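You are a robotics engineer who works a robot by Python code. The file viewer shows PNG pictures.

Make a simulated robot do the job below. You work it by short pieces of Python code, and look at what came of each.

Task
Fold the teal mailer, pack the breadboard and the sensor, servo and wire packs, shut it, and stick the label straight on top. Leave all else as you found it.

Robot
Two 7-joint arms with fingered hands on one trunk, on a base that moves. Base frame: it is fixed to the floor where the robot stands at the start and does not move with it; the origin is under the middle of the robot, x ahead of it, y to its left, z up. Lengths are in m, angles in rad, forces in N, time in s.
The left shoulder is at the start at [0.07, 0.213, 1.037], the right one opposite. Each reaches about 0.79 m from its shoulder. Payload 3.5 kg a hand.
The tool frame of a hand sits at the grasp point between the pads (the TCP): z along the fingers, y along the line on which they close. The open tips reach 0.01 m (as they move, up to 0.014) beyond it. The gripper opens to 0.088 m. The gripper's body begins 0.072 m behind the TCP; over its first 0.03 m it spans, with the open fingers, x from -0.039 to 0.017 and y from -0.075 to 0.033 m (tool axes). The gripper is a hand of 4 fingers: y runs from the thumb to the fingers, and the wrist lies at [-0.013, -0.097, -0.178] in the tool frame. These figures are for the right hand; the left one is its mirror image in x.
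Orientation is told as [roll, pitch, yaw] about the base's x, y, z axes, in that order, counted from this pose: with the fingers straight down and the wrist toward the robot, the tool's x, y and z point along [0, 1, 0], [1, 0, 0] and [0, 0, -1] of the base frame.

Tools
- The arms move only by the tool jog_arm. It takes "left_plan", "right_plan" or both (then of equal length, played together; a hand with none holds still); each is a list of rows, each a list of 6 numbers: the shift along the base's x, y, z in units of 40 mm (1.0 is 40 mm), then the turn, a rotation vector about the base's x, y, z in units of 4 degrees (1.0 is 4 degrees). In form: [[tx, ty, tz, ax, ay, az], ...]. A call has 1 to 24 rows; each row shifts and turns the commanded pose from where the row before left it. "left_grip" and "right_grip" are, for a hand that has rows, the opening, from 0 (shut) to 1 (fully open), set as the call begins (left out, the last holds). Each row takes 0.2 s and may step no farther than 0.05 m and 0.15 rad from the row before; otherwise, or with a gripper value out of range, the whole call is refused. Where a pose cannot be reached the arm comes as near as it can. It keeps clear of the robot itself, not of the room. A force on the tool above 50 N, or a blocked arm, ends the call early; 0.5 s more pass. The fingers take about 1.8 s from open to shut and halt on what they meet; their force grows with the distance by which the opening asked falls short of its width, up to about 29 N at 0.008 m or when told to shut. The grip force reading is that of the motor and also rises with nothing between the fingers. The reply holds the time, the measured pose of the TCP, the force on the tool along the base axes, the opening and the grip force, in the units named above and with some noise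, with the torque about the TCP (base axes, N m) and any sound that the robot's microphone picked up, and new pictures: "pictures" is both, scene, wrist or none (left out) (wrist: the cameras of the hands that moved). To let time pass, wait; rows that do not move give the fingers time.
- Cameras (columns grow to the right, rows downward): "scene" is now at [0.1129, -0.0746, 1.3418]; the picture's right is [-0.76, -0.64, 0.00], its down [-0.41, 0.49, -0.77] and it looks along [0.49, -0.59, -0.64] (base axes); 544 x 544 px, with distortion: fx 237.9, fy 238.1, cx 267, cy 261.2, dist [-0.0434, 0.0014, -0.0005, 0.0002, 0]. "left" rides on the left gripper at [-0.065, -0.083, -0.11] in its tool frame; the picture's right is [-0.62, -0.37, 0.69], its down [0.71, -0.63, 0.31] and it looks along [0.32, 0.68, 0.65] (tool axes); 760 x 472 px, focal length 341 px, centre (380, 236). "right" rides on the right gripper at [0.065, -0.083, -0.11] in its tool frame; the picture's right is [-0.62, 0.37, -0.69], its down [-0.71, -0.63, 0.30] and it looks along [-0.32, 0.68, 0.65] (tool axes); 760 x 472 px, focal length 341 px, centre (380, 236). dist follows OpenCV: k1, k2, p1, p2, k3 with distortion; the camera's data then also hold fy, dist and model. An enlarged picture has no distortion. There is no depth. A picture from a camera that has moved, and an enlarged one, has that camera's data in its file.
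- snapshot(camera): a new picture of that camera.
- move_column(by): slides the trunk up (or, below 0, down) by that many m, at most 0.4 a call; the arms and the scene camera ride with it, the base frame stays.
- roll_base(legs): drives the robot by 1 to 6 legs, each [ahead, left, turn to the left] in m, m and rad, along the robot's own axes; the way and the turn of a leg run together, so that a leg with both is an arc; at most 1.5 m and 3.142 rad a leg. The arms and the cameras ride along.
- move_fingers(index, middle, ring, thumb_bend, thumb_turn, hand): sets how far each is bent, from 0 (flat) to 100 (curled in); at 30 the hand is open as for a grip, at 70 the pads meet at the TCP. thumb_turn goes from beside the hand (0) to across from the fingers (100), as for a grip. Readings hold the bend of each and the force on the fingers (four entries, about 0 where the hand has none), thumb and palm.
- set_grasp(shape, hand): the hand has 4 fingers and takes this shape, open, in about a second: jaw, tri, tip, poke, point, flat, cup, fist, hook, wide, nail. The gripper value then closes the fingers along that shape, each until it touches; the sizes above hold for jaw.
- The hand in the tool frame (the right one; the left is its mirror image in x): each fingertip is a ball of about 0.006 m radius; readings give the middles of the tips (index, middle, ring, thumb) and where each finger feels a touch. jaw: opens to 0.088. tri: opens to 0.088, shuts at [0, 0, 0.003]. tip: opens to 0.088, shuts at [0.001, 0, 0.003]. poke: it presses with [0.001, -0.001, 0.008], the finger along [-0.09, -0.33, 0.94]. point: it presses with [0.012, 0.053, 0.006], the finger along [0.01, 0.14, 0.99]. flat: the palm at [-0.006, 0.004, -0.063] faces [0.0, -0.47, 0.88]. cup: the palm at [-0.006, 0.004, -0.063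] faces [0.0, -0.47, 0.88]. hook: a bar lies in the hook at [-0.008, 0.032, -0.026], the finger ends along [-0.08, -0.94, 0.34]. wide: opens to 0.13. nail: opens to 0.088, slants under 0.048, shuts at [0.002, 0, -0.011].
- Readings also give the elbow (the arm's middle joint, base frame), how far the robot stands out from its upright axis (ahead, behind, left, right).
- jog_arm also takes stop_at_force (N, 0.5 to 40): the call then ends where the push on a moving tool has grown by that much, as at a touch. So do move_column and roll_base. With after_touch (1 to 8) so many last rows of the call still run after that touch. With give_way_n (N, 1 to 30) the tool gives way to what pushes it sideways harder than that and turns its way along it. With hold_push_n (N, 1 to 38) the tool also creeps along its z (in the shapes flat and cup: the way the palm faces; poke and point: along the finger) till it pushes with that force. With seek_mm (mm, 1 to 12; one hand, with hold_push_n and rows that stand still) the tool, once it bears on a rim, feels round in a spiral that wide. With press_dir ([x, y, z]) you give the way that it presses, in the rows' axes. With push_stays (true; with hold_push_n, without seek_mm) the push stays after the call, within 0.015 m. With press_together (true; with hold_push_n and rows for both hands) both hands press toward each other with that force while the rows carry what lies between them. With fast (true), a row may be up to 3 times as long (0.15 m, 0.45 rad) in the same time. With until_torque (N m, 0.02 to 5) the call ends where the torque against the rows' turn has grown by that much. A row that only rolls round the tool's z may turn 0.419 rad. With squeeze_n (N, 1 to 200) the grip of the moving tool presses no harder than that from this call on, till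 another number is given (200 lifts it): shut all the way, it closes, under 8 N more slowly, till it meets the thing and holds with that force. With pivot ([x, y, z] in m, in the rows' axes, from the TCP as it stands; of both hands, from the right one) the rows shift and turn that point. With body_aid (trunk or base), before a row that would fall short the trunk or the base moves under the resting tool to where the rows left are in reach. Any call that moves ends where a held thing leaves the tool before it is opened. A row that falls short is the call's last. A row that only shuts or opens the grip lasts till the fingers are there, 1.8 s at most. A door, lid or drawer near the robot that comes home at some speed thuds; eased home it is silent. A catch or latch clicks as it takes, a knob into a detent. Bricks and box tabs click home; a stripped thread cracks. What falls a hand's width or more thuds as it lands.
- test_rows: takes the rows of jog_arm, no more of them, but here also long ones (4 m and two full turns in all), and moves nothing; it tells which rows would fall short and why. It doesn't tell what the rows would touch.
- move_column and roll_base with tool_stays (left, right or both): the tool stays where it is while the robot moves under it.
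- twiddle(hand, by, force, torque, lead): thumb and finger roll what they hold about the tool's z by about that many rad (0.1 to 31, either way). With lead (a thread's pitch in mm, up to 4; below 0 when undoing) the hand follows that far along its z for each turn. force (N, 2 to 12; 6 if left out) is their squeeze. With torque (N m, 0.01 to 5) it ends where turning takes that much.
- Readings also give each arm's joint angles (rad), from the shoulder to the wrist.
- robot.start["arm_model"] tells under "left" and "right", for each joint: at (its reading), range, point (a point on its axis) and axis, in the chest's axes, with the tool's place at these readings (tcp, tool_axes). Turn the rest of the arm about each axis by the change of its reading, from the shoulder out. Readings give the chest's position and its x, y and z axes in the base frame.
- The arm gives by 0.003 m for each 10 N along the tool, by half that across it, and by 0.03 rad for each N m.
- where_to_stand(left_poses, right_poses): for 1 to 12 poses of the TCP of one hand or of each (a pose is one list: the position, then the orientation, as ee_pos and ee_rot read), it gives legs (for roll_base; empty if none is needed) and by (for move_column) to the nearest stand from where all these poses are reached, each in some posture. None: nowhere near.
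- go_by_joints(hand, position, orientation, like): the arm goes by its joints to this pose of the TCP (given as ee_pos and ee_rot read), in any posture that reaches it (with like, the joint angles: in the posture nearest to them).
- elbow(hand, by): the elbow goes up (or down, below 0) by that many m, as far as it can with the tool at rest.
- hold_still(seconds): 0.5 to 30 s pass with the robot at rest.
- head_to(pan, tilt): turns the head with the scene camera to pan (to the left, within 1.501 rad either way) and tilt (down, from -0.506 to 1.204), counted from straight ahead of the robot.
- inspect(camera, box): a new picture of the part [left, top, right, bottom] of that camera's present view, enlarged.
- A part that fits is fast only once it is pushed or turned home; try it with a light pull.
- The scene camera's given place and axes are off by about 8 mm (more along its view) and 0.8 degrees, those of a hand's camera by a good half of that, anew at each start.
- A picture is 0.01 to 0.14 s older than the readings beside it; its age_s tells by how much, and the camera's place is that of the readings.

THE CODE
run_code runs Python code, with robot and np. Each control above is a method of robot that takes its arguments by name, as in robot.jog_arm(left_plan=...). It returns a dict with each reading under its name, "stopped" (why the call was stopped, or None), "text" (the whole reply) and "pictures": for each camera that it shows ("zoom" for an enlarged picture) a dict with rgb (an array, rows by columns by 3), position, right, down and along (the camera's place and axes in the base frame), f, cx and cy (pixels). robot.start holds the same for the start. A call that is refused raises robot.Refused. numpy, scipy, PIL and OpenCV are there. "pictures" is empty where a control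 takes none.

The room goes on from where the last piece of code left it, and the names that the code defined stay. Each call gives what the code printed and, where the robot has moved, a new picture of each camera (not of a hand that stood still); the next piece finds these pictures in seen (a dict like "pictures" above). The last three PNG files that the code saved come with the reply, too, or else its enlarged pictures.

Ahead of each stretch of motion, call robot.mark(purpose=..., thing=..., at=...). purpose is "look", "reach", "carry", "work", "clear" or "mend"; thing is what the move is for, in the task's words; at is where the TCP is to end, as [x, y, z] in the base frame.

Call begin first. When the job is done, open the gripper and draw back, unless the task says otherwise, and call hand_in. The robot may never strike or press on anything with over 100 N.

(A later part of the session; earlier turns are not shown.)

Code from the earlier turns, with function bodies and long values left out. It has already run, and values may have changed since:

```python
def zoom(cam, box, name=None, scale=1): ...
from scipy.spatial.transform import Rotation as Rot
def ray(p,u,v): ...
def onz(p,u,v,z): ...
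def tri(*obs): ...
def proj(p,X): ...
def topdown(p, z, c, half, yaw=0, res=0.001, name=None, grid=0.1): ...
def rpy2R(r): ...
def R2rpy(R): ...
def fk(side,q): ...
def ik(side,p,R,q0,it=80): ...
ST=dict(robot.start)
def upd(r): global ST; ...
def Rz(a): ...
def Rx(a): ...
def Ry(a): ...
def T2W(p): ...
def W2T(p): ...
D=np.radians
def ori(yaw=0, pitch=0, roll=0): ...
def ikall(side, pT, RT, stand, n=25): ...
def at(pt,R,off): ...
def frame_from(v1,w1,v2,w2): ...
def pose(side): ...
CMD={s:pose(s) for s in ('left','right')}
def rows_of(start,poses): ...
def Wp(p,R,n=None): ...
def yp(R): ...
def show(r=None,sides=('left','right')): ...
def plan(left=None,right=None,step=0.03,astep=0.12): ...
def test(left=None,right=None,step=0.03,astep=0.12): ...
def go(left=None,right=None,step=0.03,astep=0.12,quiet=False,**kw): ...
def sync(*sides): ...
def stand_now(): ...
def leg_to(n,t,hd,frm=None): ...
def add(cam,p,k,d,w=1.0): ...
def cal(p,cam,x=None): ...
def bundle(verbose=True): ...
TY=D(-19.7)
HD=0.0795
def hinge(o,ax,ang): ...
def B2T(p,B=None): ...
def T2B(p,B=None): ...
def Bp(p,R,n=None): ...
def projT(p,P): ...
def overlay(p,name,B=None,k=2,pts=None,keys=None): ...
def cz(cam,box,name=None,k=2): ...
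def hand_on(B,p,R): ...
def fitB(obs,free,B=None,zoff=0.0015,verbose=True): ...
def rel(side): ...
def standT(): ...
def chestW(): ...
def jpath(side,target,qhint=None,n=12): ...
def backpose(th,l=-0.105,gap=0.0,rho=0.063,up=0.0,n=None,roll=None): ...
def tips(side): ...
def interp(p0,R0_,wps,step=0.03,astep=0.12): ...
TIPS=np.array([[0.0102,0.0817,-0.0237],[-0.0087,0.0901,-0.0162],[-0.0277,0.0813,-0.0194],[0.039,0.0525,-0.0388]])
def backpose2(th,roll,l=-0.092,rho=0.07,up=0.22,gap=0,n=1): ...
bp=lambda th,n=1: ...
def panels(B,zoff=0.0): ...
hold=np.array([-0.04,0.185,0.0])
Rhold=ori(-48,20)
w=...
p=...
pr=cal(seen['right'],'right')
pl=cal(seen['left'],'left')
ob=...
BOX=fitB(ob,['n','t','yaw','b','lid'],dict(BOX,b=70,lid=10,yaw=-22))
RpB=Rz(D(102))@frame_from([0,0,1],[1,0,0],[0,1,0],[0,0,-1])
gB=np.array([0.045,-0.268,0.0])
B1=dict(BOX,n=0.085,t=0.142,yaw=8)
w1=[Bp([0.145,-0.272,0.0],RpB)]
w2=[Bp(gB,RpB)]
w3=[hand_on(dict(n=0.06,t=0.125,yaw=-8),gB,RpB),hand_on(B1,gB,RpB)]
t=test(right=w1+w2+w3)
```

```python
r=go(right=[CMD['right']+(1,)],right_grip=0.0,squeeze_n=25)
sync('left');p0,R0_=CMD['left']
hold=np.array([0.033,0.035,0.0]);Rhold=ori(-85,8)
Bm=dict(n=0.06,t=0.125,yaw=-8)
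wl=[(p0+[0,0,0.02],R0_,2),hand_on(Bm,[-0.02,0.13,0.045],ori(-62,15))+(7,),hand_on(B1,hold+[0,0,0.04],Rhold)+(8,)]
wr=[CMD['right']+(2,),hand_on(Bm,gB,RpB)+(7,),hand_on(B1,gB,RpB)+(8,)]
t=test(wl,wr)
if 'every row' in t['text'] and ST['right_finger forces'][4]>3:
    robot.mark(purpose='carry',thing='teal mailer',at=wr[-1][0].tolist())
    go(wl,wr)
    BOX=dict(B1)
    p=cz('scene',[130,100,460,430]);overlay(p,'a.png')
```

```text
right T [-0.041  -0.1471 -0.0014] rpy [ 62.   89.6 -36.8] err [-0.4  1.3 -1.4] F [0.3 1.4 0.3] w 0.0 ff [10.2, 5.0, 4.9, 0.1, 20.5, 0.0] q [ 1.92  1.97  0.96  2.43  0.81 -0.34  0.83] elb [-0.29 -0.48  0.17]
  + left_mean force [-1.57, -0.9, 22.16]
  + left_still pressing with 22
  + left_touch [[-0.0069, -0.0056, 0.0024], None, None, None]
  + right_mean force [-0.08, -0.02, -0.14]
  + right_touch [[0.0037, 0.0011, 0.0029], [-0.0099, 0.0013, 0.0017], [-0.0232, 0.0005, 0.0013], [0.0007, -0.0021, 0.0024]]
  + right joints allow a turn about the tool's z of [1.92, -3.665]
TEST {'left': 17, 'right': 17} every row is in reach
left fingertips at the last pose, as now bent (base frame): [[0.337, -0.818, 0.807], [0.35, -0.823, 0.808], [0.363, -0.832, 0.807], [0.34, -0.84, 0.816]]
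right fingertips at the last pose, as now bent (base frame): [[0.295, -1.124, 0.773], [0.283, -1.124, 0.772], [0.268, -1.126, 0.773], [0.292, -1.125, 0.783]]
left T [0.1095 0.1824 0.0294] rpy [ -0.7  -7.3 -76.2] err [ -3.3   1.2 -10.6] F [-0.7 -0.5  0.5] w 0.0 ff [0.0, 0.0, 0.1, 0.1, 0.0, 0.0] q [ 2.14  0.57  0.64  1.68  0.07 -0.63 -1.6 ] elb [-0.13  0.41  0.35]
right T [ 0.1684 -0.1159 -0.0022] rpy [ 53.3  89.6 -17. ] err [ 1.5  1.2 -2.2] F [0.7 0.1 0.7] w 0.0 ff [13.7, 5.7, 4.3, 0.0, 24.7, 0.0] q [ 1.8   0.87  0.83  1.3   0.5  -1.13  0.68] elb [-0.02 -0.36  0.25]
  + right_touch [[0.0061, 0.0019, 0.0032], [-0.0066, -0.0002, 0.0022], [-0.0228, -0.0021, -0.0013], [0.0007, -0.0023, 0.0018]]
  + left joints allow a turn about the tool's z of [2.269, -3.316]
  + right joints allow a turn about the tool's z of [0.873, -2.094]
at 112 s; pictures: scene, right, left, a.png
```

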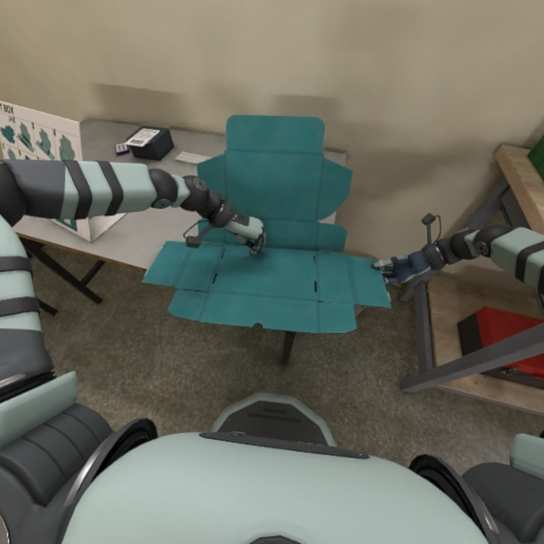

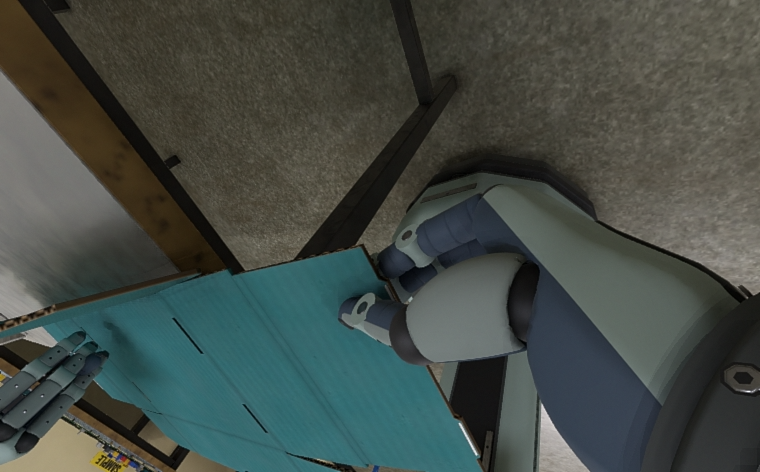

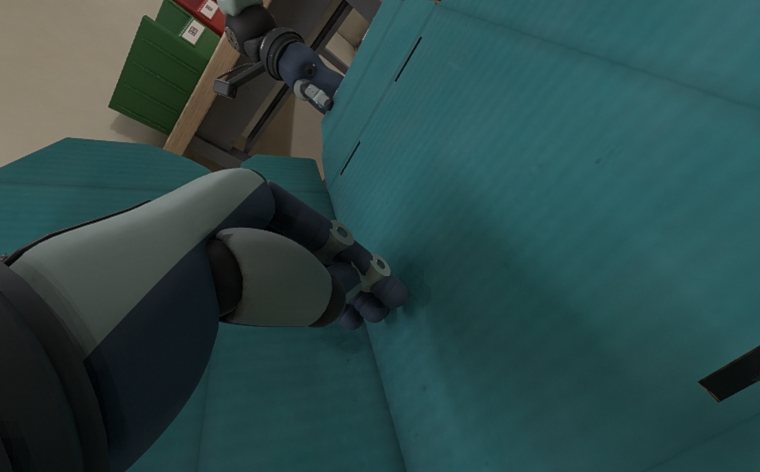

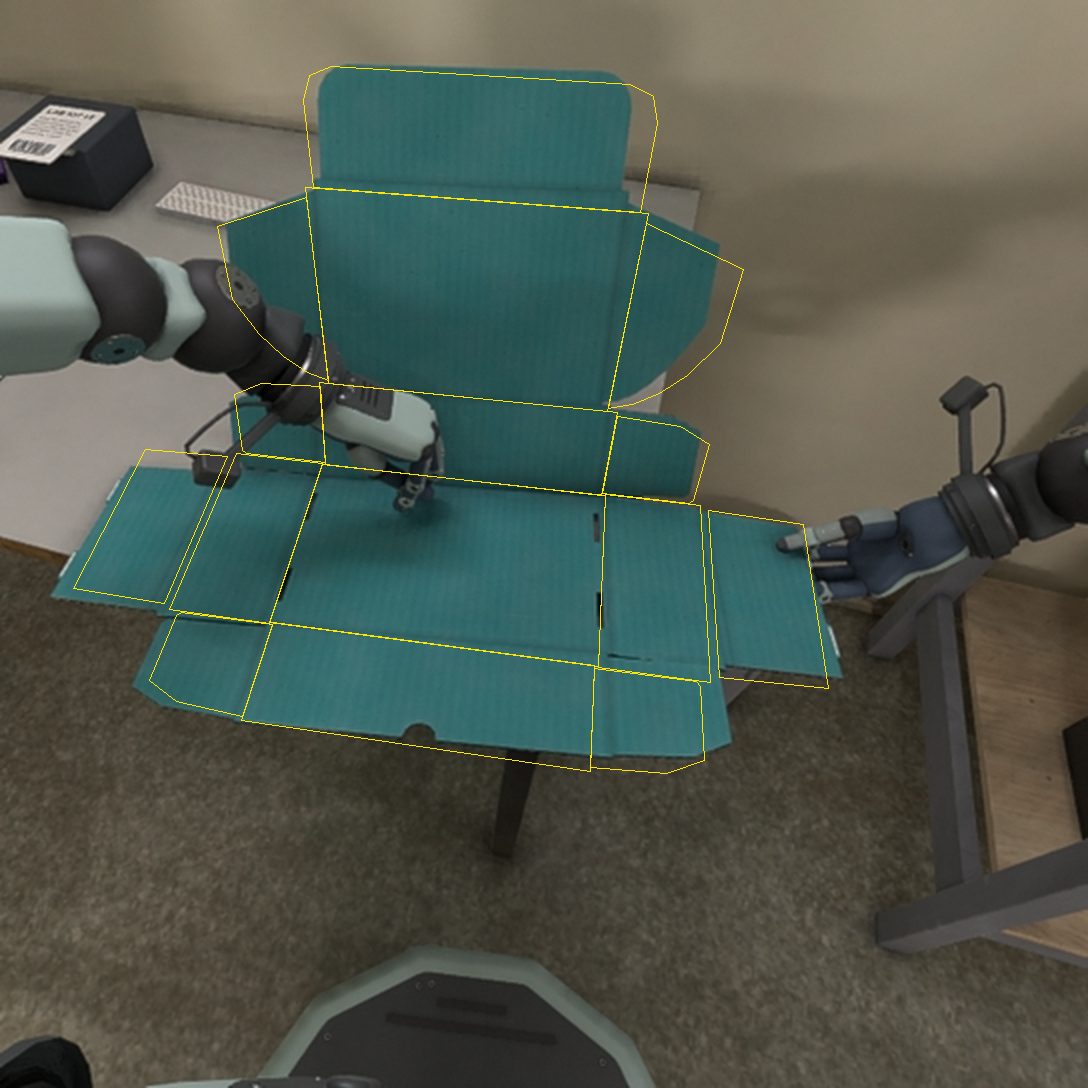

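```python
def resync(thr=0.0025):
    for s in ('left','right'):
        p,R=pose(s)
        if np.linalg.norm(ST[s+'_contact_force'])<2.2 and (np.linalg.norm(p-CMD[s][0])>thr or Rot.from_matrix(R@CMD[s][1].T).magnitude()>0.02): CMD[s]=(p,R)
resync()
robot.mark(purpose='clear',thing='teal mailer, right side flap',at=Bp(gB+[0,-0.055,0],RpB)[0].tolist())
go(right=[CMD['right']+(2,),Bp(gB+[0,-0.055,0.0],RpB,3)],right_grip=0.35,squeeze_n=200)
resync()
p=cz('scene',[130,100,460,430]);overlay(p,'a.png')
def shovel(tip,yaw,pitch,n=None,roll=0,side='right'):
    R=ori(yaw,pitch,roll);f=TIPS[1]*([-1,1,1] if side=='left' else 1)
    return at(tip,R,f),R
def T_(pR): return B2T(pR[0]),Rz(D(BOX['yaw']))@pR[1]
P=[('Lhold','left',T_((hold+[0,0,0.012],Rhold)))]
for yw in (30,50):
    P+=[('f0_%d'%yw,'right',T_(shovel([-0.165,0,-0.015],yw,8))),('f1_%d'%yw,'right',T_(shovel([-0.035,0,0.05],yw,0)))]
P+=[('s0','right',T_(shovel([0,-0.29,-0.015],85,8))),('s1','right',T_(shovel([0,-0.125,0.14],85,8))),('s2','right',T_(([0,-0.12,0.03],ori(88,0))))]
P+=[('sL1','left',T_(shovel([0,0.125,0.14],-85,8,side='left'))),('sL2','left',T_(([0,0.12,0.03],ori(-88,0))))]
for stand in [(-0.366,0.005,10,0.32),(-0.44,0.05,8,0.28)]:
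    print(stand)
    for n,s,(pp,R) in P:
        o=ikall(s,pp,R,stand,10)
        print('  ',n,len(o),[ (round(float(m),2),np.round(q,1).tolist(),np.round(e,2).tolist()) for m,q,e in o[:2]])
```

```text
right T [ 0.174  -0.1746  0.0025] rpy [-105.9   89.7 -176. ] err [-0.5 -3.   2.5] F [0.1 0.3 0. ] w 0.0316 ff [0.1, 0.0, 0.0, 0.2, 0.0, 0.0] q [ 1.83  0.87  0.69  1.15  0.5  -1.31  0.58] elb [-0.02 -0.36  0.25]
  + right joints allow a turn about the tool's z of [0.698, -2.269]
(-0.366, 0.005, 10, 0.32)
   Lhold 5 [(0.99, [1.7, 0.6, 0.9, 1.5, 0.3, -0.5, -1.9], [-0.11, 0.42, 0.34]), (0.99, [1.7, 0.6, 0.9, 1.5, 0.3, -0.5, -1.9], [-0.11, 0.42, 0.34])]
   f0_30 2 [(0.13, [0.8, 0.3, 1.3, 2.4, 0.7, 1.7, -1.1], [-0.06, -0.23, 0.11]), (0.12, [1.1, 0.2, 0.9, 2.4, 0.1, 1.7, -1.2], [-0.01, -0.18, 0.17])]
   f1_30 3 [(0.22, [2.0, -0.0, 1.0, 2.3, 0.9, 0.7, 0.2], [0.0, -0.11, 0.43]), (0.02, [2.4, -0.4, 0.7, 2.3, 0.4, 0.6, 0.3], [-0.09, -0.03, 0.5])]
   f0_50 8 [(0.07, [0.9, 0.5, 0.9, 2.4, -1.2, 1.1, -2.9], [-0.05, -0.28, 0.13]), (0.02, [0.4, 0.7, 1.4, 2.5, -0.8, 1.1, -3.0], [-0.14, -0.33, 0.09])]
   f1_50 4 [(0.23, [1.9, 0.4, 1.0, 2.3, 0.6, 0.6, -0.8], [0.02, -0.23, 0.4]), (0.22, [2.1, 0.2, 0.7, 2.3, 0.3, 0.5, -0.7], [0.01, -0.2, 0.44])]
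   s0 3 [(0.41, [1.4, 1.1, 1.2, 1.4, 0.7, -0.7, -2.6], [-0.07, -0.42, 0.29]), (0.38, [1.8, 0.6, -0.3, 1.3, -1.1, -0.6, -1.5], [0.0, -0.32, 0.34])]
   s1 5 [(0.59, [2.2, 0.9, 0.7, 1.9, 0.3, -0.5, -1.8], [-0.05, -0.38, 0.41]), (0.52, [1.5, 1.0, 1.7, 1.9, 0.9, -0.4, -2.0], [-0.05, -0.4, 0.32])]
   s2 3 [(0.46, [1.4, 0.7, 1.7, 1.7, 1.0, -0.2, -2.1], [0.01, -0.31, 0.27]), (0.07, [2.0, -0.3, -0.4, 1.6, -1.2, -0.1, -1.0], [-0.02, -0.06, 0.43])]
   sL1 4 [(0.67, [2.3, 1.0, 0.4, 1.7, 0.3, -0.9, -2.1], [-0.23, 0.49, 0.42]), (0.47, [2.3, 0.4, -0.3, 1.6, -1.0, -0.8, -1.4], [-0.15, 0.4, 0.47])]
   sL2 6 [(0.84, [2.0, 0.7, 0.6, 1.7, 0.3, -0.6, -2.0], [-0.15, 0.44, 0.39]), (0.83, [2.0, 0.7, 0.6, 1.7, 0.2, -0.6, -2.0], [-0.14, 0.44, 0.4])]
(-0.44, 0.05, 8, 0.28)
   Lhold 3 [(0.74, [1.8, 0.3, 0.7, 1.2, -0.1, -0.7, -1.6], [-0.14, 0.39, 0.33]), (0.73, [1.8, 0.3, 0.7, 1.2, -0.1, -0.7, -1.5], [-0.14, 0.39, 0.33])]
   f0_30 0 []
   f1_30 8 [(0.29, [2.0, 0.3, 1.0, 2.2, 0.8, 0.5, -0.3], [-0.07, -0.19, 0.4]), (0.27, [2.4, -0.1, 0.5, 2.2, 0.2, 0.4, -0.2], [-0.13, -0.09, 0.48])]
   f0_50 3 [(0.03, [1.9, -0.3, -0.2, 2.5, -1.4, 0.9, -1.5], [-0.08, -0.02, 0.34]), (0.03, [1.9, -0.3, -0.2, 2.5, -1.3, 0.9, -1.5], [-0.08, -0.04, 0.35])]
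   f1_50 2 [(0.03, [2.4, -0.4, -0.1, 2.1, -0.7, 0.3, -0.6], [-0.16, -0.02, 0.47]), (0.02, [2.4, -0.4, -0.1, 2.1, -0.7, 0.3, -0.6], [-0.16, -0.02, 0.47])]
   s0 3 [(0.4, [1.5, 0.7, 0.4, 0.6, -1.1, -1.2, -1.2], [-0.1, -0.31, 0.23]), (0.37, [1.4, 0.7, 0.4, 0.5, -1.1, -1.2, -1.2], [-0.1, -0.31, 0.22])]
   s1 3 [(0.56, [1.9, 0.9, 1.3, 1.5, 0.9, -0.8, -2.2], [-0.11, -0.33, 0.33]), (0.05, [2.1, 0.1, -0.5, 1.3, -1.4, -0.5, -0.9], [-0.08, -0.17, 0.42])]
   s2 6 [(0.58, [2.1, 0.2, 0.1, 1.4, -0.6, -0.6, -1.3], [-0.07, -0.16, 0.4]), (0.51, [2.1, 0.1, 0.0, 1.4, -0.7, -0.6, -1.2], [-0.07, -0.14, 0.4])]
   sL1 2 [(0.74, [2.2, 0.8, 0.5, 1.5, 0.2, -0.9, -1.8], [-0.24, 0.49, 0.39]), (0.4, [1.8, 0.9, 1.4, 1.4, 1.1, -0.8, -2.3], [-0.23, 0.51, 0.33])]
   sL2 5 [(0.9, [2.0, 0.5, 0.6, 1.4, 0.2, -0.7, -1.8], [-0.17, 0.43, 0.37]), (0.88, [2.0, 0.5, 0.6, 1.4, 0.1, -0.7, -1.7], [-0.17, 0.43, 0.37])]
at 115 s; pictures: scene, right, a.png
```

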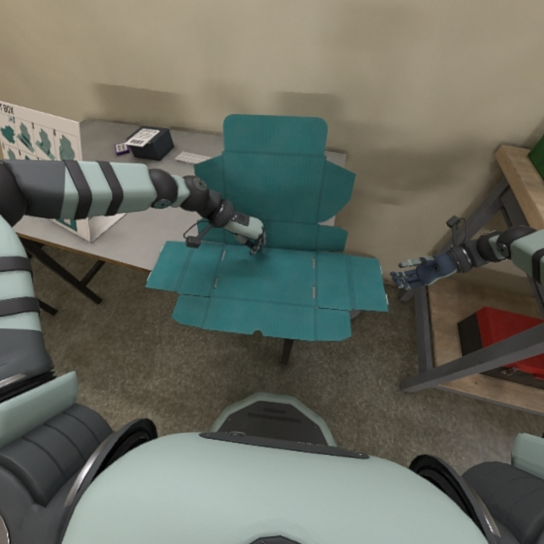

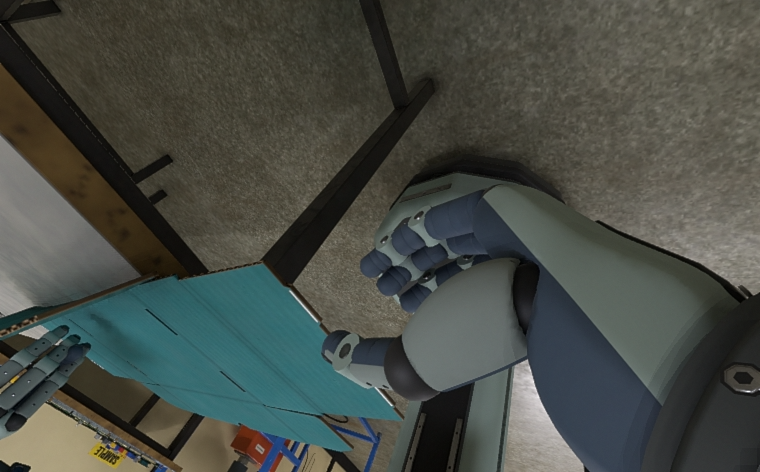

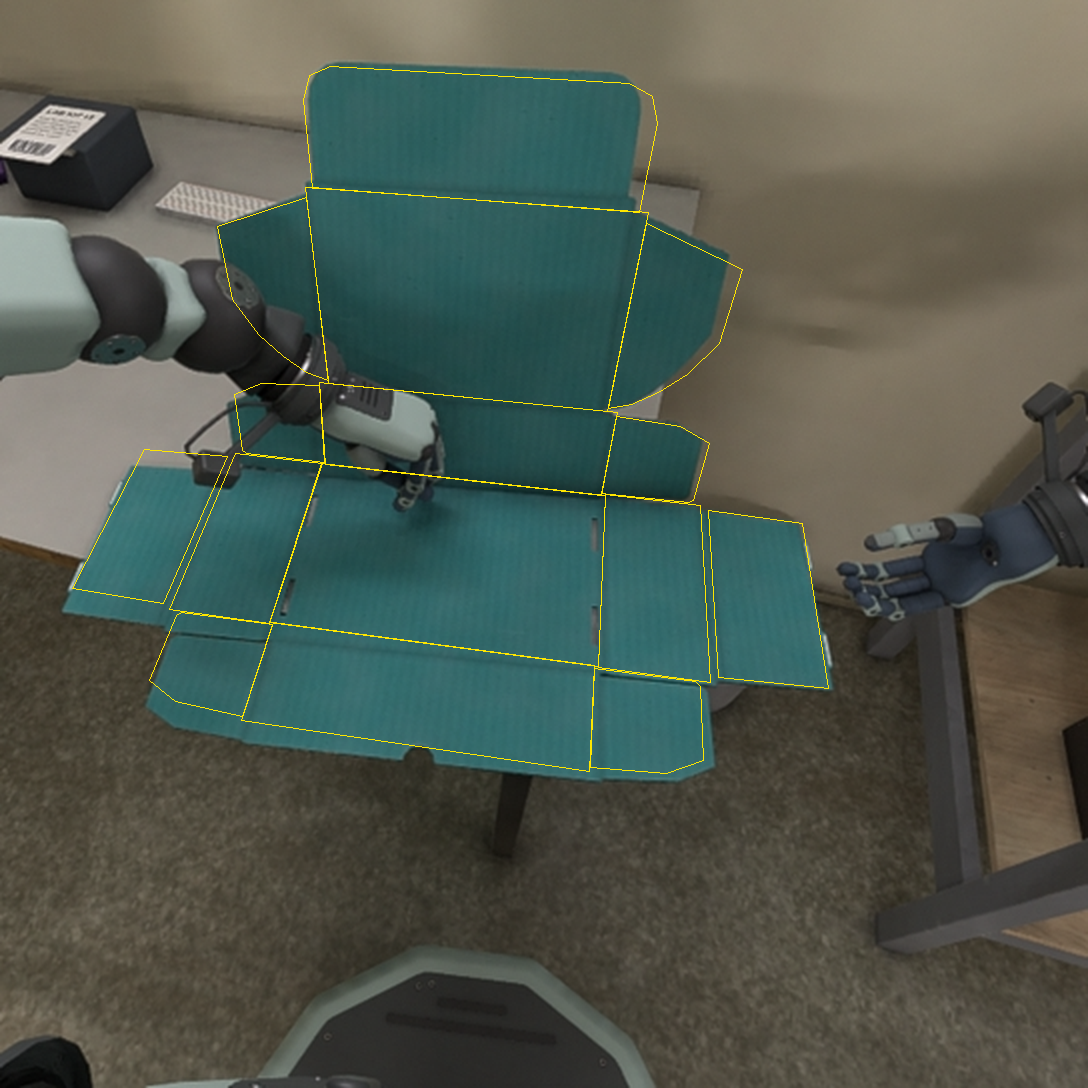

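```python
BOX=fitB([(p,2,'iR',3,(828,688)),(p,2,'iR',2,(802,523)),(p,2,'efR',3,(714,765)),(p,2,'iL',2,(131,466)),(p,2,'iL',3,(63,611)),(p,2,'efL',3,(146,704)),(p,2,'flR',5,(729,254)),(p,2,'ebL',3,(227,403)),(p,2,'lid',2,(305,183)),(p,2,'lid',3,(634,198))],['n','t','yaw','b','lid'])
print(panels(BOX)['base'],B2T([-0.157,-0.03,0]))
def frontpose(th,yaw,pitch,l=-0.025,rho=0.058,gap=-0.002,n=1):
    t=D(th);rad=np.array([-np.cos(t),0,np.sin(t)]);nin=np.array([np.sin(t),0,np.cos(t)])
    R=ori(yaw,pitch);h=np.array([-HD,0,0.0015])
    tcp=at(h+[0,l,0]+rho*rad,R,TIPS[1])
    d=((tcp+TIPS[:3]@R.T)-h)@nin
    return Bp(tcp-(d.max()+0.006+gap)*nin,R,n)
for cz_ in (0.227,0.3):
  stand=standT()[:3]+(cz_,);print(stand)
  for th,yw,pt in ((0,55,30),(0,65,30),(60,50,20),(135,45,5),(135,60,5)):
    x=frontpose(th,yw,pt);o=ikall('right',W2T(x[0]),Rz(-TY)@x[1],stand,14)
    print('  ',th,yw,pt,len(o),[ (round(float(m),2),np.round(q,1).tolist(),np.round(e,2).tolist()) for m,q,e in o[:3]])
```

```text
fit {'n': 0.0749, 't': 0.1405, 'yaw': 10.1454, 'b': 63.901, 'lid': 6.039} res [ 2.1 -0.5 -1.4 -0.7 -1.  -0.1  0.5 -0.2  0.1 -0.4 -0.1 -0.4 -1.4  0.9 -0.5  1.1  1.3  0.2  0.4  1.4]
[[ 0.0184  0.0049  0.0015]
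 [-0.0251  0.2481  0.0015]
 [ 0.1314  0.2761  0.0015]
 [ 0.1749  0.0329  0.0015]] [-0.0744  0.0833  0.    ]
(np.float64(-0.3641963723014785), np.float64(0.008129488682299481), np.float64(10.188900600828333), 0.227)
   0 55 30 0 []
   0 65 30 0 []
   60 50 20 0 []
   135 45 5 0 []
   135 60 5 7 [(0.08, [1.2, 0.8, 2.1, 2.4, 1.3, 0.3, -1.1], [-0.01, -0.33, 0.17]), (0.07, [2.6, -0.2, -0.1, 2.4, -0.8, 0.3, -1.0], [-0.1, -0.09, 0.46]), (0.07, [2.6, -0.0, 0.1, 2.4, -0.6, 0.3, -1.0], [-0.09, -0.14, 0.47])]
(np.float64(-0.3641963723014785), np.float64(0.008129488682299481), np.float64(10.188900600828333), 0.3)
   0 55 30 2 [(0.21, [1.1, 0.7, 0.5, 2.3, -1.1, 0.4, -2.6], [-0.03, -0.33, 0.17]), (0.2, [1.1, 0.7, 0.5, 2.3, -1.1, 0.4, -2.6], [-0.04, -0.33, 0.17])]
   0 65 30 5 [(0.27, [1.3, 0.6, 0.3, 2.2, -1.0, 0.3, -2.4], [-0.0, -0.31, 0.22]), (0.25, [1.0, 1.0, 1.0, 2.3, -0.5, 0.2, -2.5], [-0.08, -0.39, 0.18]), (0.13, [1.4, 0.4, 0.1, 2.2, -1.3, 0.3, -2.3], [0.02, -0.24, 0.23])]
   60 50 20 0 []
   135 45 5 3 [(0.05, [1.0, 0.6, 2.0, 2.5, 1.4, 0.8, -0.9], [-0.01, -0.3, 0.18]), (0.05, [2.2, 0.2, 0.6, 2.5, 0.1, 0.8, -0.8], [0.0, -0.2, 0.44]), (0.02, [2.4, -0.4, 0.1, 2.5, -0.7, 0.8, -0.7], [-0.07, -0.04, 0.48])]
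   135 60 5 6 [(0.14, [2.3, -0.0, 0.1, 2.4, -0.6, 0.4, -1.2], [-0.03, -0.14, 0.47]), (0.14, [1.9, 0.7, 0.8, 2.4, 0.3, 0.4, -1.3], [-0.0, -0.31, 0.37]), (0.14, [2.1, 0.5, 0.5, 2.4, -0.0, 0.4, -1.2], [-0.0, -0.27, 0.42])]
at 115 s; pictures: none, as the robot has not moved
```

```python
def WT(x): return W2T(x[0]),Rz(-TY)@x[1]
PT=np.array([0.012,0.053,0.0])
P=[('Lhold','left',T_((hold+[0,0,0.012],Rhold))),('f0','right',WT(frontpose(0,50,25))),('f60','right',WT(frontpose(60,50,15))),('f135','right',WT(frontpose(133,50,5))),
 ('earBR','right',T_((at([0.125,-0.18,0.05],ori(20,-10),PT),ori(20,-10)))),('earFR','right',T_((at([-0.125,-0.18,0.05],ori(60,-10),PT),ori(60,-10)))),
 ('s0','right',T_(shovel([0,-0.27,-0.015],65,8))),('s2','right',T_(([0,-0.12,0.03],ori(88,0)))),('two','left',T_(([-0.03,0.105,0.08],ori(-10,10)))),
 ('earBL','left',T_((at([0.125,0.18,0.05],ori(-20,-10),PT*[-1,1,1]),ori(-20,-10)))),('earFL','left',T_((at([-0.125,0.18,0.05],ori(-60,-10),PT*[-1,1,1]),ori(-60,-10))))]
for stand in [(-0.45,0.06,2,0.3),(-0.46,0.04,8,0.32)]:
    print(stand)
    for n,s,(pp,R) in P:
        o=ikall(s,pp,R,stand,12)
        print('  ',n,len(o),[ (round(float(m),2),np.round(q,1).tolist(),np.round(e,2).tolist()) for m,q,e in o[:2]])
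```

```text
(-0.45, 0.06, 2, 0.3)
   Lhold 5 [(0.91, [1.8, 0.5, 0.7, 1.4, 0.0, -0.5, -1.6], [-0.13, 0.41, 0.35]), (0.87, [1.9, 0.5, 0.6, 1.4, -0.1, -0.5, -1.6], [-0.13, 0.41, 0.35])]
   f0 6 [(0.31, [1.3, 0.9, 0.8, 2.2, -0.5, 0.4, -2.2], [-0.18, -0.35, 0.23]), (0.3, [1.6, 0.3, 0.1, 2.2, -1.2, 0.5, -2.0], [-0.09, -0.23, 0.28])]
   f60 4 [(0.16, [0.5, 0.9, 2.3, 2.4, 0.8, 0.5, -1.8], [-0.24, -0.36, 0.14]), (0.15, [1.0, 1.0, 1.7, 2.4, 0.5, 0.5, -1.8], [-0.21, -0.38, 0.21])]
   f135 4 [(0.24, [0.9, 0.7, 2.2, 2.1, 1.2, 0.4, -1.6], [-0.16, -0.3, 0.16]), (0.03, [2.2, -0.4, -0.2, 2.1, -0.9, 0.4, -0.8], [-0.15, -0.04, 0.45])]
   earBR 8 [(0.65, [1.9, 0.2, 0.7, 1.1, 0.5, -0.4, -0.9], [-0.09, -0.19, 0.39]), (0.61, [2.0, 0.2, 0.6, 1.2, 0.4, -0.4, -0.8], [-0.1, -0.18, 0.4])]
   earFR 6 [(0.44, [2.5, 0.2, -0.2, 2.1, -0.5, -0.3, -1.3], [-0.17, -0.19, 0.51]), (0.43, [2.4, 0.6, 0.3, 2.1, 0.1, -0.3, -1.4], [-0.19, -0.3, 0.47])]
   s0 7 [(0.69, [1.5, 0.9, 1.2, 1.2, 0.6, -0.7, -2.3], [-0.17, -0.36, 0.27]), (0.66, [1.4, 0.9, 1.2, 1.2, 0.6, -0.7, -2.3], [-0.17, -0.36, 0.27])]
   s2 4 [(0.75, [1.8, 0.3, 1.0, 1.2, 0.5, -0.7, -2.0], [-0.09, -0.22, 0.34]), (0.7, [1.9, 0.3, 0.7, 1.2, 0.2, -0.8, -1.8], [-0.09, -0.21, 0.36])]
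   two 5 [(0.25, [2.2, 0.5, 0.7, 2.3, 0.8, 0.7, -0.1], [-0.17, 0.42, 0.44]), (0.25, [2.3, 0.5, 0.7, 2.3, 0.8, 0.6, -0.1], [-0.18, 0.41, 0.45])]
   earBL 5 [(0.83, [2.1, 0.6, 0.6, 1.5, 0.6, -0.2, -0.8], [-0.17, 0.45, 0.41]), (0.82, [2.2, 0.6, 0.5, 1.5, 0.5, -0.2, -0.8], [-0.17, 0.44, 0.42])]
   earFL 4 [(0.21, [1.6, 1.4, 1.6, 2.3, 1.1, -0.1, -1.6], [-0.33, 0.57, 0.3]), (0.2, [2.6, 1.3, 0.4, 2.3, 0.9, -0.1, -1.5], [-0.33, 0.56, 0.36])]
(-0.46, 0.04, 8, 0.32)
   Lhold 4 [(0.73, [1.7, 0.3, 0.7, 1.1, -0.0, -0.7, -1.6], [-0.15, 0.38, 0.34]), (0.71, [1.7, 0.3, 0.6, 1.1, -0.1, -0.7, -1.5], [-0.15, 0.38, 0.34])]
   f0 8 [(0.38, [1.5, 0.5, 0.2, 2.1, -1.1, 0.5, -2.1], [-0.09, -0.26, 0.27]), (0.38, [1.5, 0.5, 0.2, 2.1, -1.0, 0.5, -2.1], [-0.09, -0.26, 0.27])]
   f60 5 [(0.18, [0.4, 0.9, 2.4, 2.3, 0.7, 0.6, -1.9], [-0.24, -0.37, 0.15]), (0.17, [0.8, 1.0, 1.8, 2.3, 0.4, 0.6, -1.9], [-0.2, -0.38, 0.21])]
   f135 2 [(0.37, [0.9, 0.8, 2.2, 2.1, 1.1, 0.5, -1.6], [-0.15, -0.32, 0.19]), (0.03, [2.2, -0.4, -0.3, 2.1, -1.0, 0.4, -0.8], [-0.13, -0.03, 0.45])]
   earBR 7 [(0.71, [2.0, 0.3, 0.6, 1.2, 0.4, -0.3, -0.8], [-0.08, -0.2, 0.41]), (0.55, [2.0, 0.1, 0.2, 1.2, 0.0, -0.4, -0.5], [-0.09, -0.16, 0.43])]
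   earFR 8 [(0.42, [2.0, 1.1, 1.0, 2.1, 0.8, -0.1, -1.6], [-0.17, -0.38, 0.37]), (0.41, [2.2, 0.9, 0.6, 2.1, 0.6, -0.2, -1.6], [-0.17, -0.36, 0.42])]
   s0 4 [(1.17, [1.7, 0.9, 0.4, 1.3, -0.3, -0.7, -1.7], [-0.13, -0.34, 0.33]), (0.86, [1.5, 1.0, 1.0, 1.2, 0.3, -0.7, -2.1], [-0.16, -0.37, 0.3])]
   s2 3 [(0.79, [1.8, 0.4, 0.7, 1.3, 0.2, -0.7, -1.8], [-0.08, -0.21, 0.37]), (0.3, [1.8, -0.1, -0.3, 1.0, -1.2, -0.4, -0.9], [-0.08, -0.11, 0.37])]
   two 6 [(0.39, [2.2, 0.4, 0.7, 2.1, 0.6, 0.6, -0.2], [-0.2, 0.4, 0.46]), (0.02, [1.1, 0.7, 2.1, 2.1, 1.4, 0.9, -0.7], [-0.22, 0.46, 0.23])]
   earBL 6 [(0.86, [2.0, 0.5, 0.6, 1.3, 0.5, -0.3, -0.9], [-0.18, 0.41, 0.41]), (0.61, [2.1, 0.2, 0.1, 1.3, -0.0, -0.3, -0.5], [-0.17, 0.36, 0.44])]
   earFL 5 [(0.35, [2.4, 1.0, 0.5, 2.2, 0.6, -0.1, -1.6], [-0.33, 0.53, 0.42]), (0.35, [2.5, 0.9, 0.2, 2.2, 0.4, -0.2, -1.5], [-0.32, 0.51, 0.45])]
at 115 s; pictures: none, as the robot has not moved
```

```python
robot.mark(purpose='reach',thing='teal mailer, front wall',at=frontpose(0,50,25)[0].tolist())
r=upd(robot.move_column(by=0.085,tool_stays='left'));sync()
r=upd(robot.roll_base(legs=[leg_to(-0.465,0.04,6)],tool_stays='left'));sync();show(r);print(standT())
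r=upd(robot.set_grasp(shape='flat',hand='right'))
hold=np.array([0.035,0.03,0.0]);Rhold=ori(-85,8)
wr0=frontpose(0,50,25,rho=0.105,gap=0.012,l=-0.06)
wr=jpath('right',wr0,[1.5,0.6,0.3,2.1,-1.0,0.5,-2.1],30)
for x in wr[::3]: print(np.round(T2B(W2T(x[0])),3),np.round(T2B(W2T(x[0]+x[1]@TIPS[1])),3),np.round(T2B(W2T(x[0]+x[1]@[0.065,-0.083,-0.11])),3),np.round(W2T(x[0]+x[1]@[-0.013,-0.097,-0.178]),3))
```

```text
left T [0.1081 0.1822 0.0275] rpy [ -0.6  -7.6 -76.6] err [0. 0. 0.] F [-0.5  0.2 -0.2] w 0.0 ff [0.0, 0.1, 0.0, 0.1, 0.0, 0.0] q [ 1.78  0.38  0.71  1.16 -0.02 -0.73 -1.61] elb [-0.15  0.38  0.35]
right T [ 0.0621 -0.177   0.0871] rpy [-105.8   89.7 -180. ] err [0. 0. 0.] F [-0.9 -0.8  0. ] w 0.0316 ff [0.0, 0.0, 0.0, 0.1, 0.0, 0.1] q [ 1.84  0.87  0.69  1.15  0.5  -1.31  0.58] elb [-0.15 -0.35  0.34]
(np.float64(-0.4600780247396359), np.float64(0.040078177633935626), np.float64(6.235491814425654), np.float64(0.30929999999999996))
jpath [ 1.41  0.67  0.2   2.22 -1.1   0.36 -2.27] 0.0002
[-0.075 -0.302  0.071] [-0.072 -0.32  -0.019] [ 0.001 -0.397  0.164] [ 0.095 -0.341  0.172]
[-0.097 -0.275  0.028] [-0.063 -0.291 -0.056] [-0.031 -0.35   0.143] [ 0.08  -0.31   0.137]
[-0.12  -0.248 -0.011] [-0.06  -0.251 -0.081] [-0.075 -0.31   0.121] [ 0.058 -0.281  0.105]
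[-0.144 -0.219 -0.042] [-0.067 -0.206 -0.092] [-0.125 -0.278  0.097] [ 0.029 -0.254  0.078]
[-0.166 -0.189 -0.065] [-0.082 -0.161 -0.091] [-0.177 -0.253  0.073] [-0.005 -0.23   0.055]
[-0.186 -0.159 -0.079] [-0.103 -0.121 -0.081] [-0.225 -0.232  0.049] [-0.042 -0.21   0.039]
[-0.203 -0.133 -0.085] [-0.125 -0.089 -0.065] [-0.268 -0.212  0.028] [-0.081 -0.193  0.03 ]
[-0.216 -0.114 -0.084] [-0.146 -0.068 -0.047] [-0.304 -0.193  0.011] [-0.12  -0.179  0.027]
[-0.226 -0.104 -0.08 ] [-0.163 -0.057 -0.031] [-0.332 -0.177  0.   ] [-0.157 -0.169  0.031]
[-0.233 -0.105 -0.075] [-0.177 -0.056 -0.021] [-0.355 -0.166 -0.006] [-0.191 -0.163  0.04 ]
at 121 s; pictures: scene, right
```

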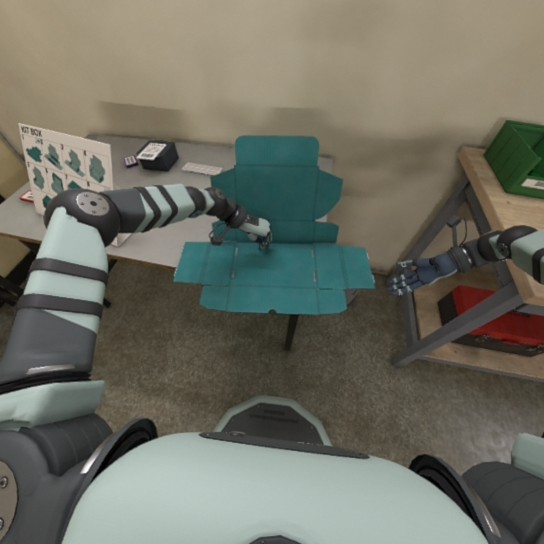

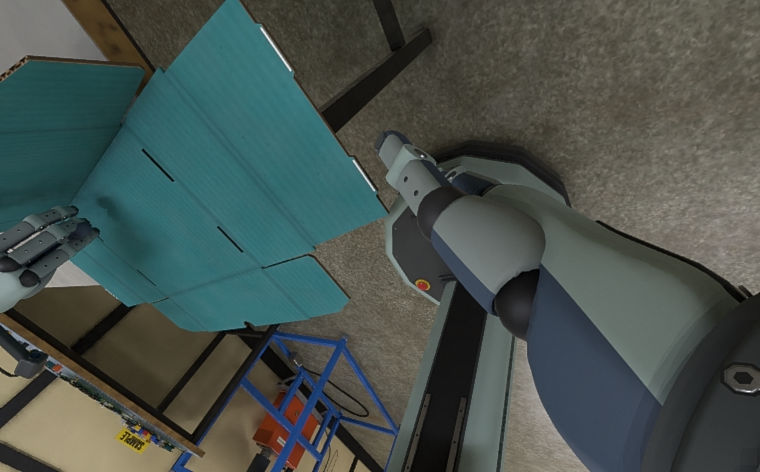

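```python
WR=np.array([-0.013,-0.097,-0.178]);CAMR=np.array([0.065,-0.083,-0.11])
def reroute(path,side,knots):
    # knots: {u: wrist position in the table frame}
    m=np.array([-1,1,1]) if side=='left' else 1
    us=[0]+sorted(knots)+[1];W=[W2T(CMD[side][0]+CMD[side][1]@(WR*m))]+[np.array(knots[u]) for u in sorted(knots)]+[W2T(path[-1][0]+path[-1][1]@(WR*m))]
    from scipy.interpolate import PchipInterpolator
    f=PchipInterpolator(us,np.array(W));n=len(path)
    return [(T2W(f((i+1)/n))-x[1]@(WR*m),x[1],1) for i,x in enumerate(path)]
def trace(path,side,pts,every=3):
    m=np.array([-1,1,1]) if side=='left' else 1
    for x in path[::every]+[path[-1]]: print(*[np.round(T2B(W2T(x[0]+x[1]@(np.array(q)*m))),3) for q in pts])
wr=reroute(jpath('right',wr0,[1.5,0.6,0.3,2.1,-1.0,0.5,-2.1],28),'right',{0.3:[0.01,-0.35,0.215],0.6:[-0.11,-0.31,0.2],0.85:[-0.195,-0.23,0.1]})
trace(wr,'right',[TIPS[1],TIPS[2],CAMR,WR])
wf=[frontpose(0,50,25,gap=0.01)]+[frontpose(th,50,pt) for th,pt in ((0,25),(8,25),(17,24),(27,22),(38,20),(50,17),(62,14),(74,12),(86,10),(98,8),(110,6),(120,5),(128,5),(134,5))]
t=test(right=wr);t=test(right=wr+wf)
```

```text
jpath [ 1.41  0.67  0.2   2.22 -1.1   0.36 -2.27] 0.0002
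[-0.079 -0.33  -0.001] [-0.098 -0.337  0.006] [-0.007 -0.406  0.182] [-0.072 -0.487  0.19 ]
[-0.088 -0.328  0.012] [-0.106 -0.339  0.013] [-0.061 -0.386  0.212] [-0.101 -0.482  0.205]
[-0.101 -0.312  0.03 ] [-0.114 -0.328  0.026] [-0.122 -0.372  0.231] [-0.134 -0.475  0.214]
[-0.119 -0.287  0.05 ] [-0.128 -0.305  0.042] [-0.187 -0.364  0.234] [-0.17  -0.465  0.214]
[-0.146 -0.25   0.072] [-0.148 -0.269  0.061] [-0.25  -0.349  0.226] [-0.212 -0.445  0.21 ]
[-0.172 -0.211  0.092] [-0.169 -0.229  0.081] [-0.304 -0.328  0.208] [-0.252 -0.418  0.203]
[-0.194 -0.174  0.095] [-0.188 -0.191  0.085] [-0.345 -0.299  0.171] [-0.288 -0.387  0.179]
[-0.209 -0.133  0.062] [-0.2   -0.151  0.054] [-0.374 -0.257  0.105] [-0.321 -0.344  0.128]
[-0.203 -0.097  0.025] [-0.194 -0.116  0.02 ] [-0.378 -0.212  0.045] [-0.334 -0.299  0.084]
[-0.184 -0.06  -0.02 ] [-0.176 -0.079 -0.021] [-0.367 -0.163 -0.008] [-0.334 -0.245  0.048]
[-0.184 -0.06  -0.02 ] [-0.176 -0.079 -0.021] [-0.367 -0.163 -0.008] [-0.334 -0.245  0.048]
TEST {'right': 28} every row is in reach
right fingertips at the last pose, as now bent (base frame): [[0.079, -0.877, 0.753], [0.097, -0.885, 0.75], [0.102, -0.904, 0.751], [0.03, -0.879, 0.759]]
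TEST {'right': 44} every row is in reach
right fingertips at the last pose, as now bent (base frame): [[0.221, -0.866, 0.827], [0.238, -0.875, 0.821], [0.244, -0.894, 0.825], [0.176, -0.865, 0.846]]
at 121 s; pictures: scene
```

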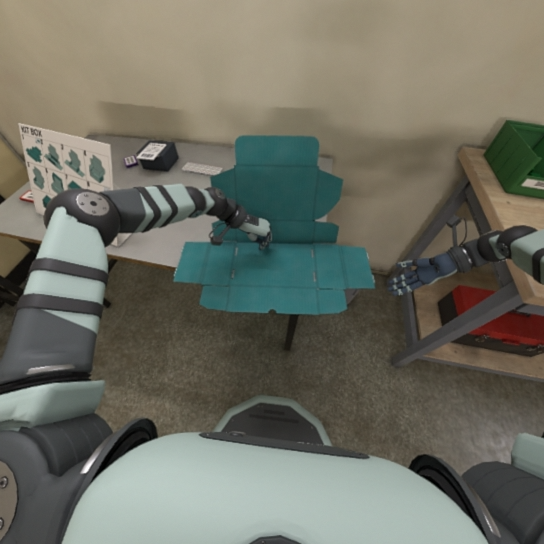

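```python
def press(side,p,R,F,via=None):
    w=(via or [])+[Bp(np.array(p)+[0,0,0.002],R,2)]
    go(**{side:w},quiet=True)
    return go(**{side:[Bp(p,R,4)]},hold_push_n=F,press_dir=[0,0,-1],push_stays=True)
press('left',hold+[0,0,0.011],Rhold,20)
go(right=wr+[wf[0][:2]+(3,)])
p=cz('scene',[140,110,420,390]);overlay(p,'a.png')
overlay(cal(robot.snapshot(camera='right')['pictures']['right'],'right'),'b.png',k=1.5)
print(tips('right'))
```

```text
left T [0.1045 0.1747 0.0089] rpy [  0.4  -8.4 -75. ] err [ 0.4 -1.5 -2.1] F [-3.9 -0.2 20.5] w 0.0 ff [19.0, 0.0, 1.8, 0.0, 0.1, 0.0] q [ 1.74  0.38  0.71  1.18 -0.04 -0.65 -1.61] elb [-0.15  0.38  0.33]
  + left_still pressing with 20
  + left_touch [[-0.0064, -0.0077, 0.0022], None, [0.0228, 0.001, 0.005], None]
  + left joints allow a turn about the tool's z of [0.698, -2.618]
right T [-0.1024  0.0302 -0.0707] rpy [ -0.2 -25.   60.2] err [-1.6 -0.9 -0.2] F [ 0.2  0.4 -0.9] w 0.0 ff [0.0, 0.0, 0.6, 0.1, 0.0, 0.0] q [ 1.34  0.74  0.58  2.13 -0.71  0.41 -2.13] elb [-0.14 -0.32  0.23]
  + left_still pressing with 20
  + left_touch [[-0.0072, -0.0083, 0.0019], None, [0.0229, 0.0001, 0.0064], None]
  + right_touch [None, None, [-0.0271, 0.0523, -0.0568], None]
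  + right joints allow a turn about the tool's z of [0.873, -2.443]
[[-0.1601 -0.0215 -0.0171]
 [-0.1394 -0.0261 -0.0195]
 [-0.1301 -0.045  -0.0172]
 [-0.2027 -0.036  -0.0154]]
at 130 s; pictures: scene, right, left, a.png, b.png
```

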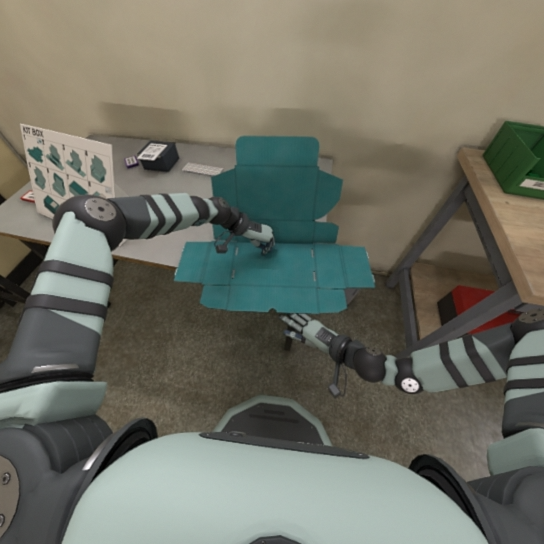

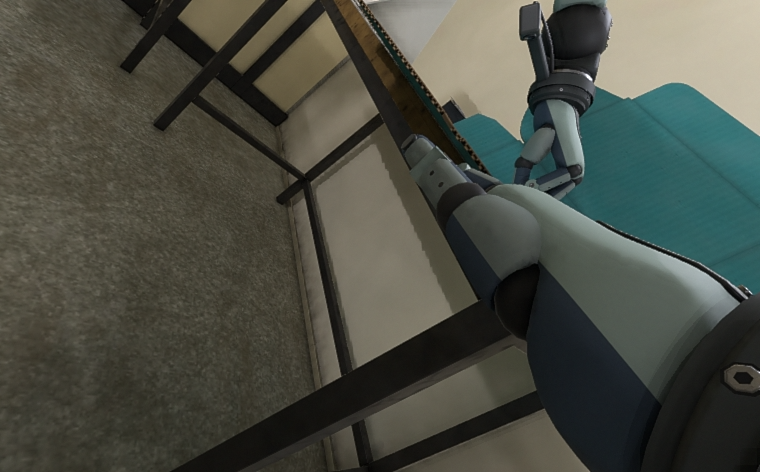

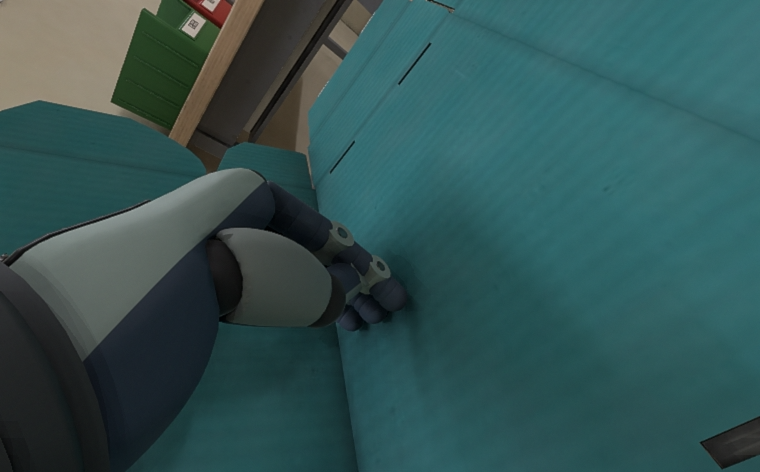

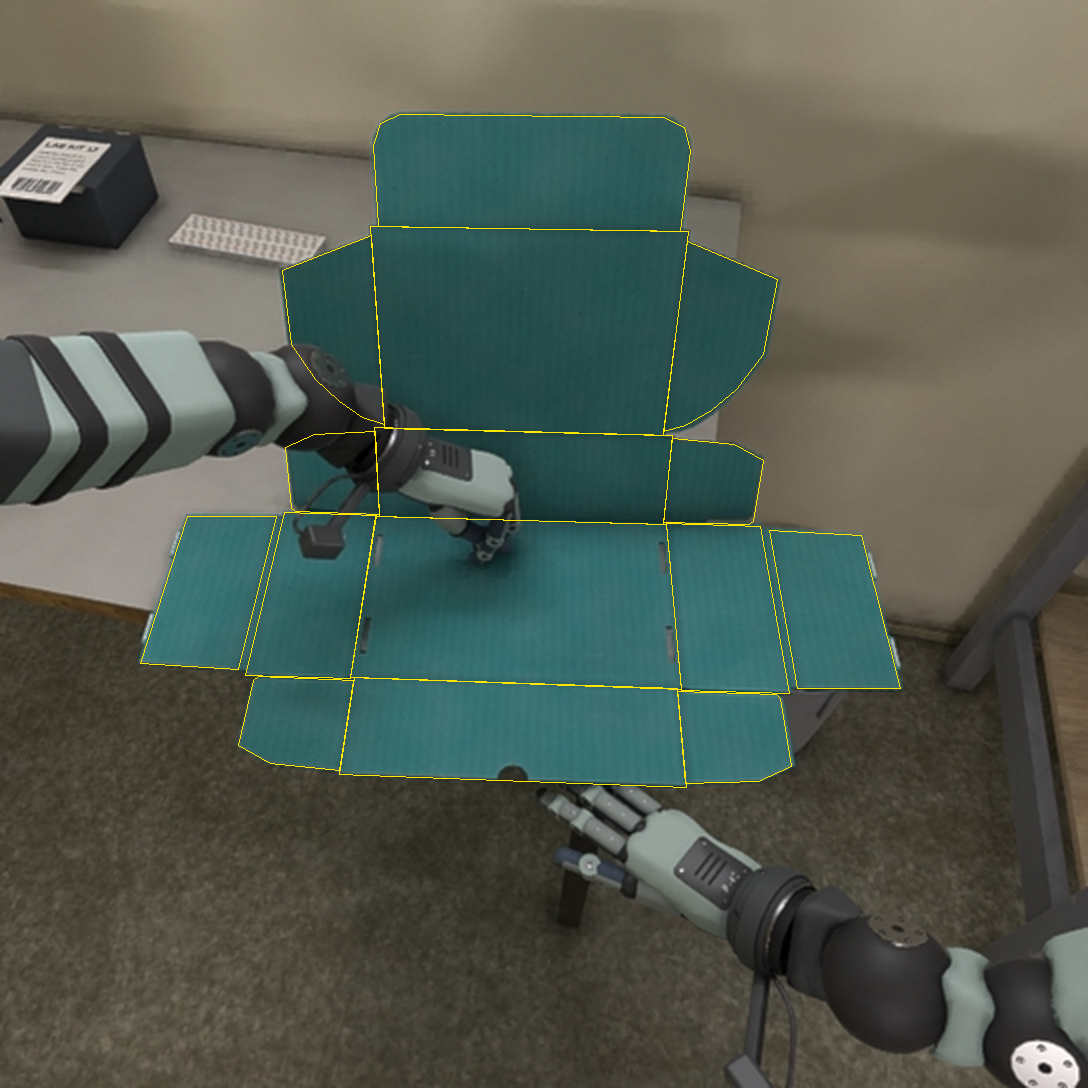

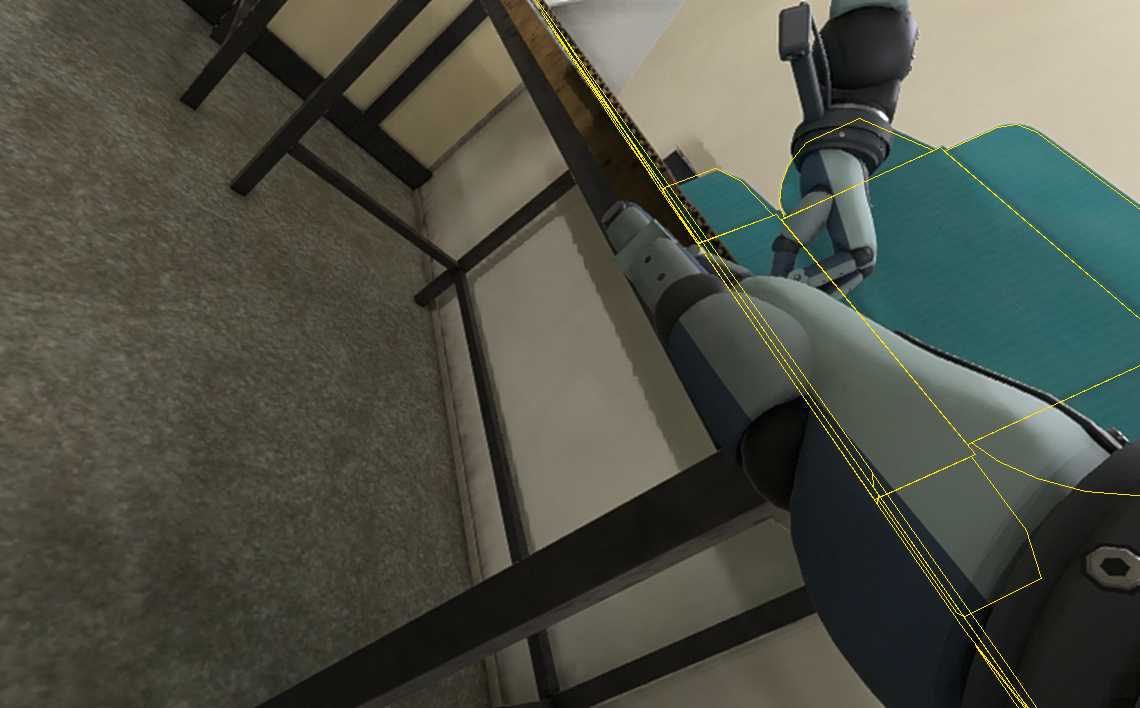

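```python
robot.mark(purpose='work',thing='teal mailer, front wall',at=frontpose(134,50,5)[0].tolist())
seq=((0,25,-0.025),(8,25,-0.025),(17,24,-0.022),(27,22,-0.018),(38,20,-0.012),(50,17,-0.005),(62,14,0.002),(74,12,0.008),(86,10,0.012),(98,8,0.015),(110,6,0.015),(120,5,0.015))
wf=[frontpose(th,50,pt,l=l,rho=0.06) for th,pt,l in seq]
w2=[frontpose(th,50,5,l=0.015,rho=0.06) for th in (124,128,132,136,140,144)]
t=test(right=wf+w2)
if 'every row' in t['text']:
    go(right=wf)
    r=go(right=w2,stop_at_force=4)
    print(tips('right'))
    p=cz('scene',[140,110,420,390]);overlay(p,'a.png',dict(BOX,f=132))
    pl=cal(robot.snapshot(camera='left')['pictures']['left'],'left');overlay(pl,'b.png',dict(BOX,f=132),k=1.5)
```

```text
TEST {'right': 18} every row is in reach
right fingertips at the last pose, as now bent (base frame): [[0.239, -0.825, 0.825], [0.258, -0.834, 0.821], [0.265, -0.853, 0.824], [0.197, -0.83, 0.84]]
right T [-0.0383  0.0742  0.035 ] rpy [-0.1 -5.6 60.7] err [-1.4  1.5  0.3] F [-3.1  0.9 -0.1] w 0.0 ff [0.0, 2.1, 1.6, 0.1, 0.0, 0.0] q [ 2.03  0.42  0.72  2.13  0.18  0.35 -1.08] elb [-0.11 -0.24  0.41]
  + left_still pressing with 20
  + left_touch [[-0.0069, -0.0089, 0.0027], None, [0.0232, 0.0019, 0.0073], None]
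  + right_touch [None, [-0.0113, 0.0962, -0.0143], [-0.033, 0.0797, -0.0308], None]
  + right joints allow a turn about the tool's z of [2.269, -2.443]
right T [-0.0163  0.0794  0.0219] rpy [-0.1 -6.1 60.8] err [-2.3  2.6  3.3] F [-1.3  1.   4.9] w 0.0 ff [0.0, 4.3, 4.4, 0.0, 0.1, 0.1] q [ 1.97  0.4   0.71  2.03  0.13  0.31 -1.12] elb [-0.1  -0.23  0.4 ]
  + left_still pressing with 20
  + left_touch [[-0.0072, -0.0089, 0.003], None, [0.0225, 0.0018, 0.0068], None]
  + right_touch [None, [-0.0125, 0.0962, -0.0173], [-0.029, 0.0785, -0.021], None]
  + right joints allow a turn about the tool's z of [2.269, -2.443]
[[-0.0584  0.0229  0.0517]
 [-0.0379  0.0176  0.0501]
 [-0.0275 -0.0004  0.0526]
 [-0.0991  0.0098  0.0658]]
at 135 s; pictures: scene, right, a.png, b.png
```

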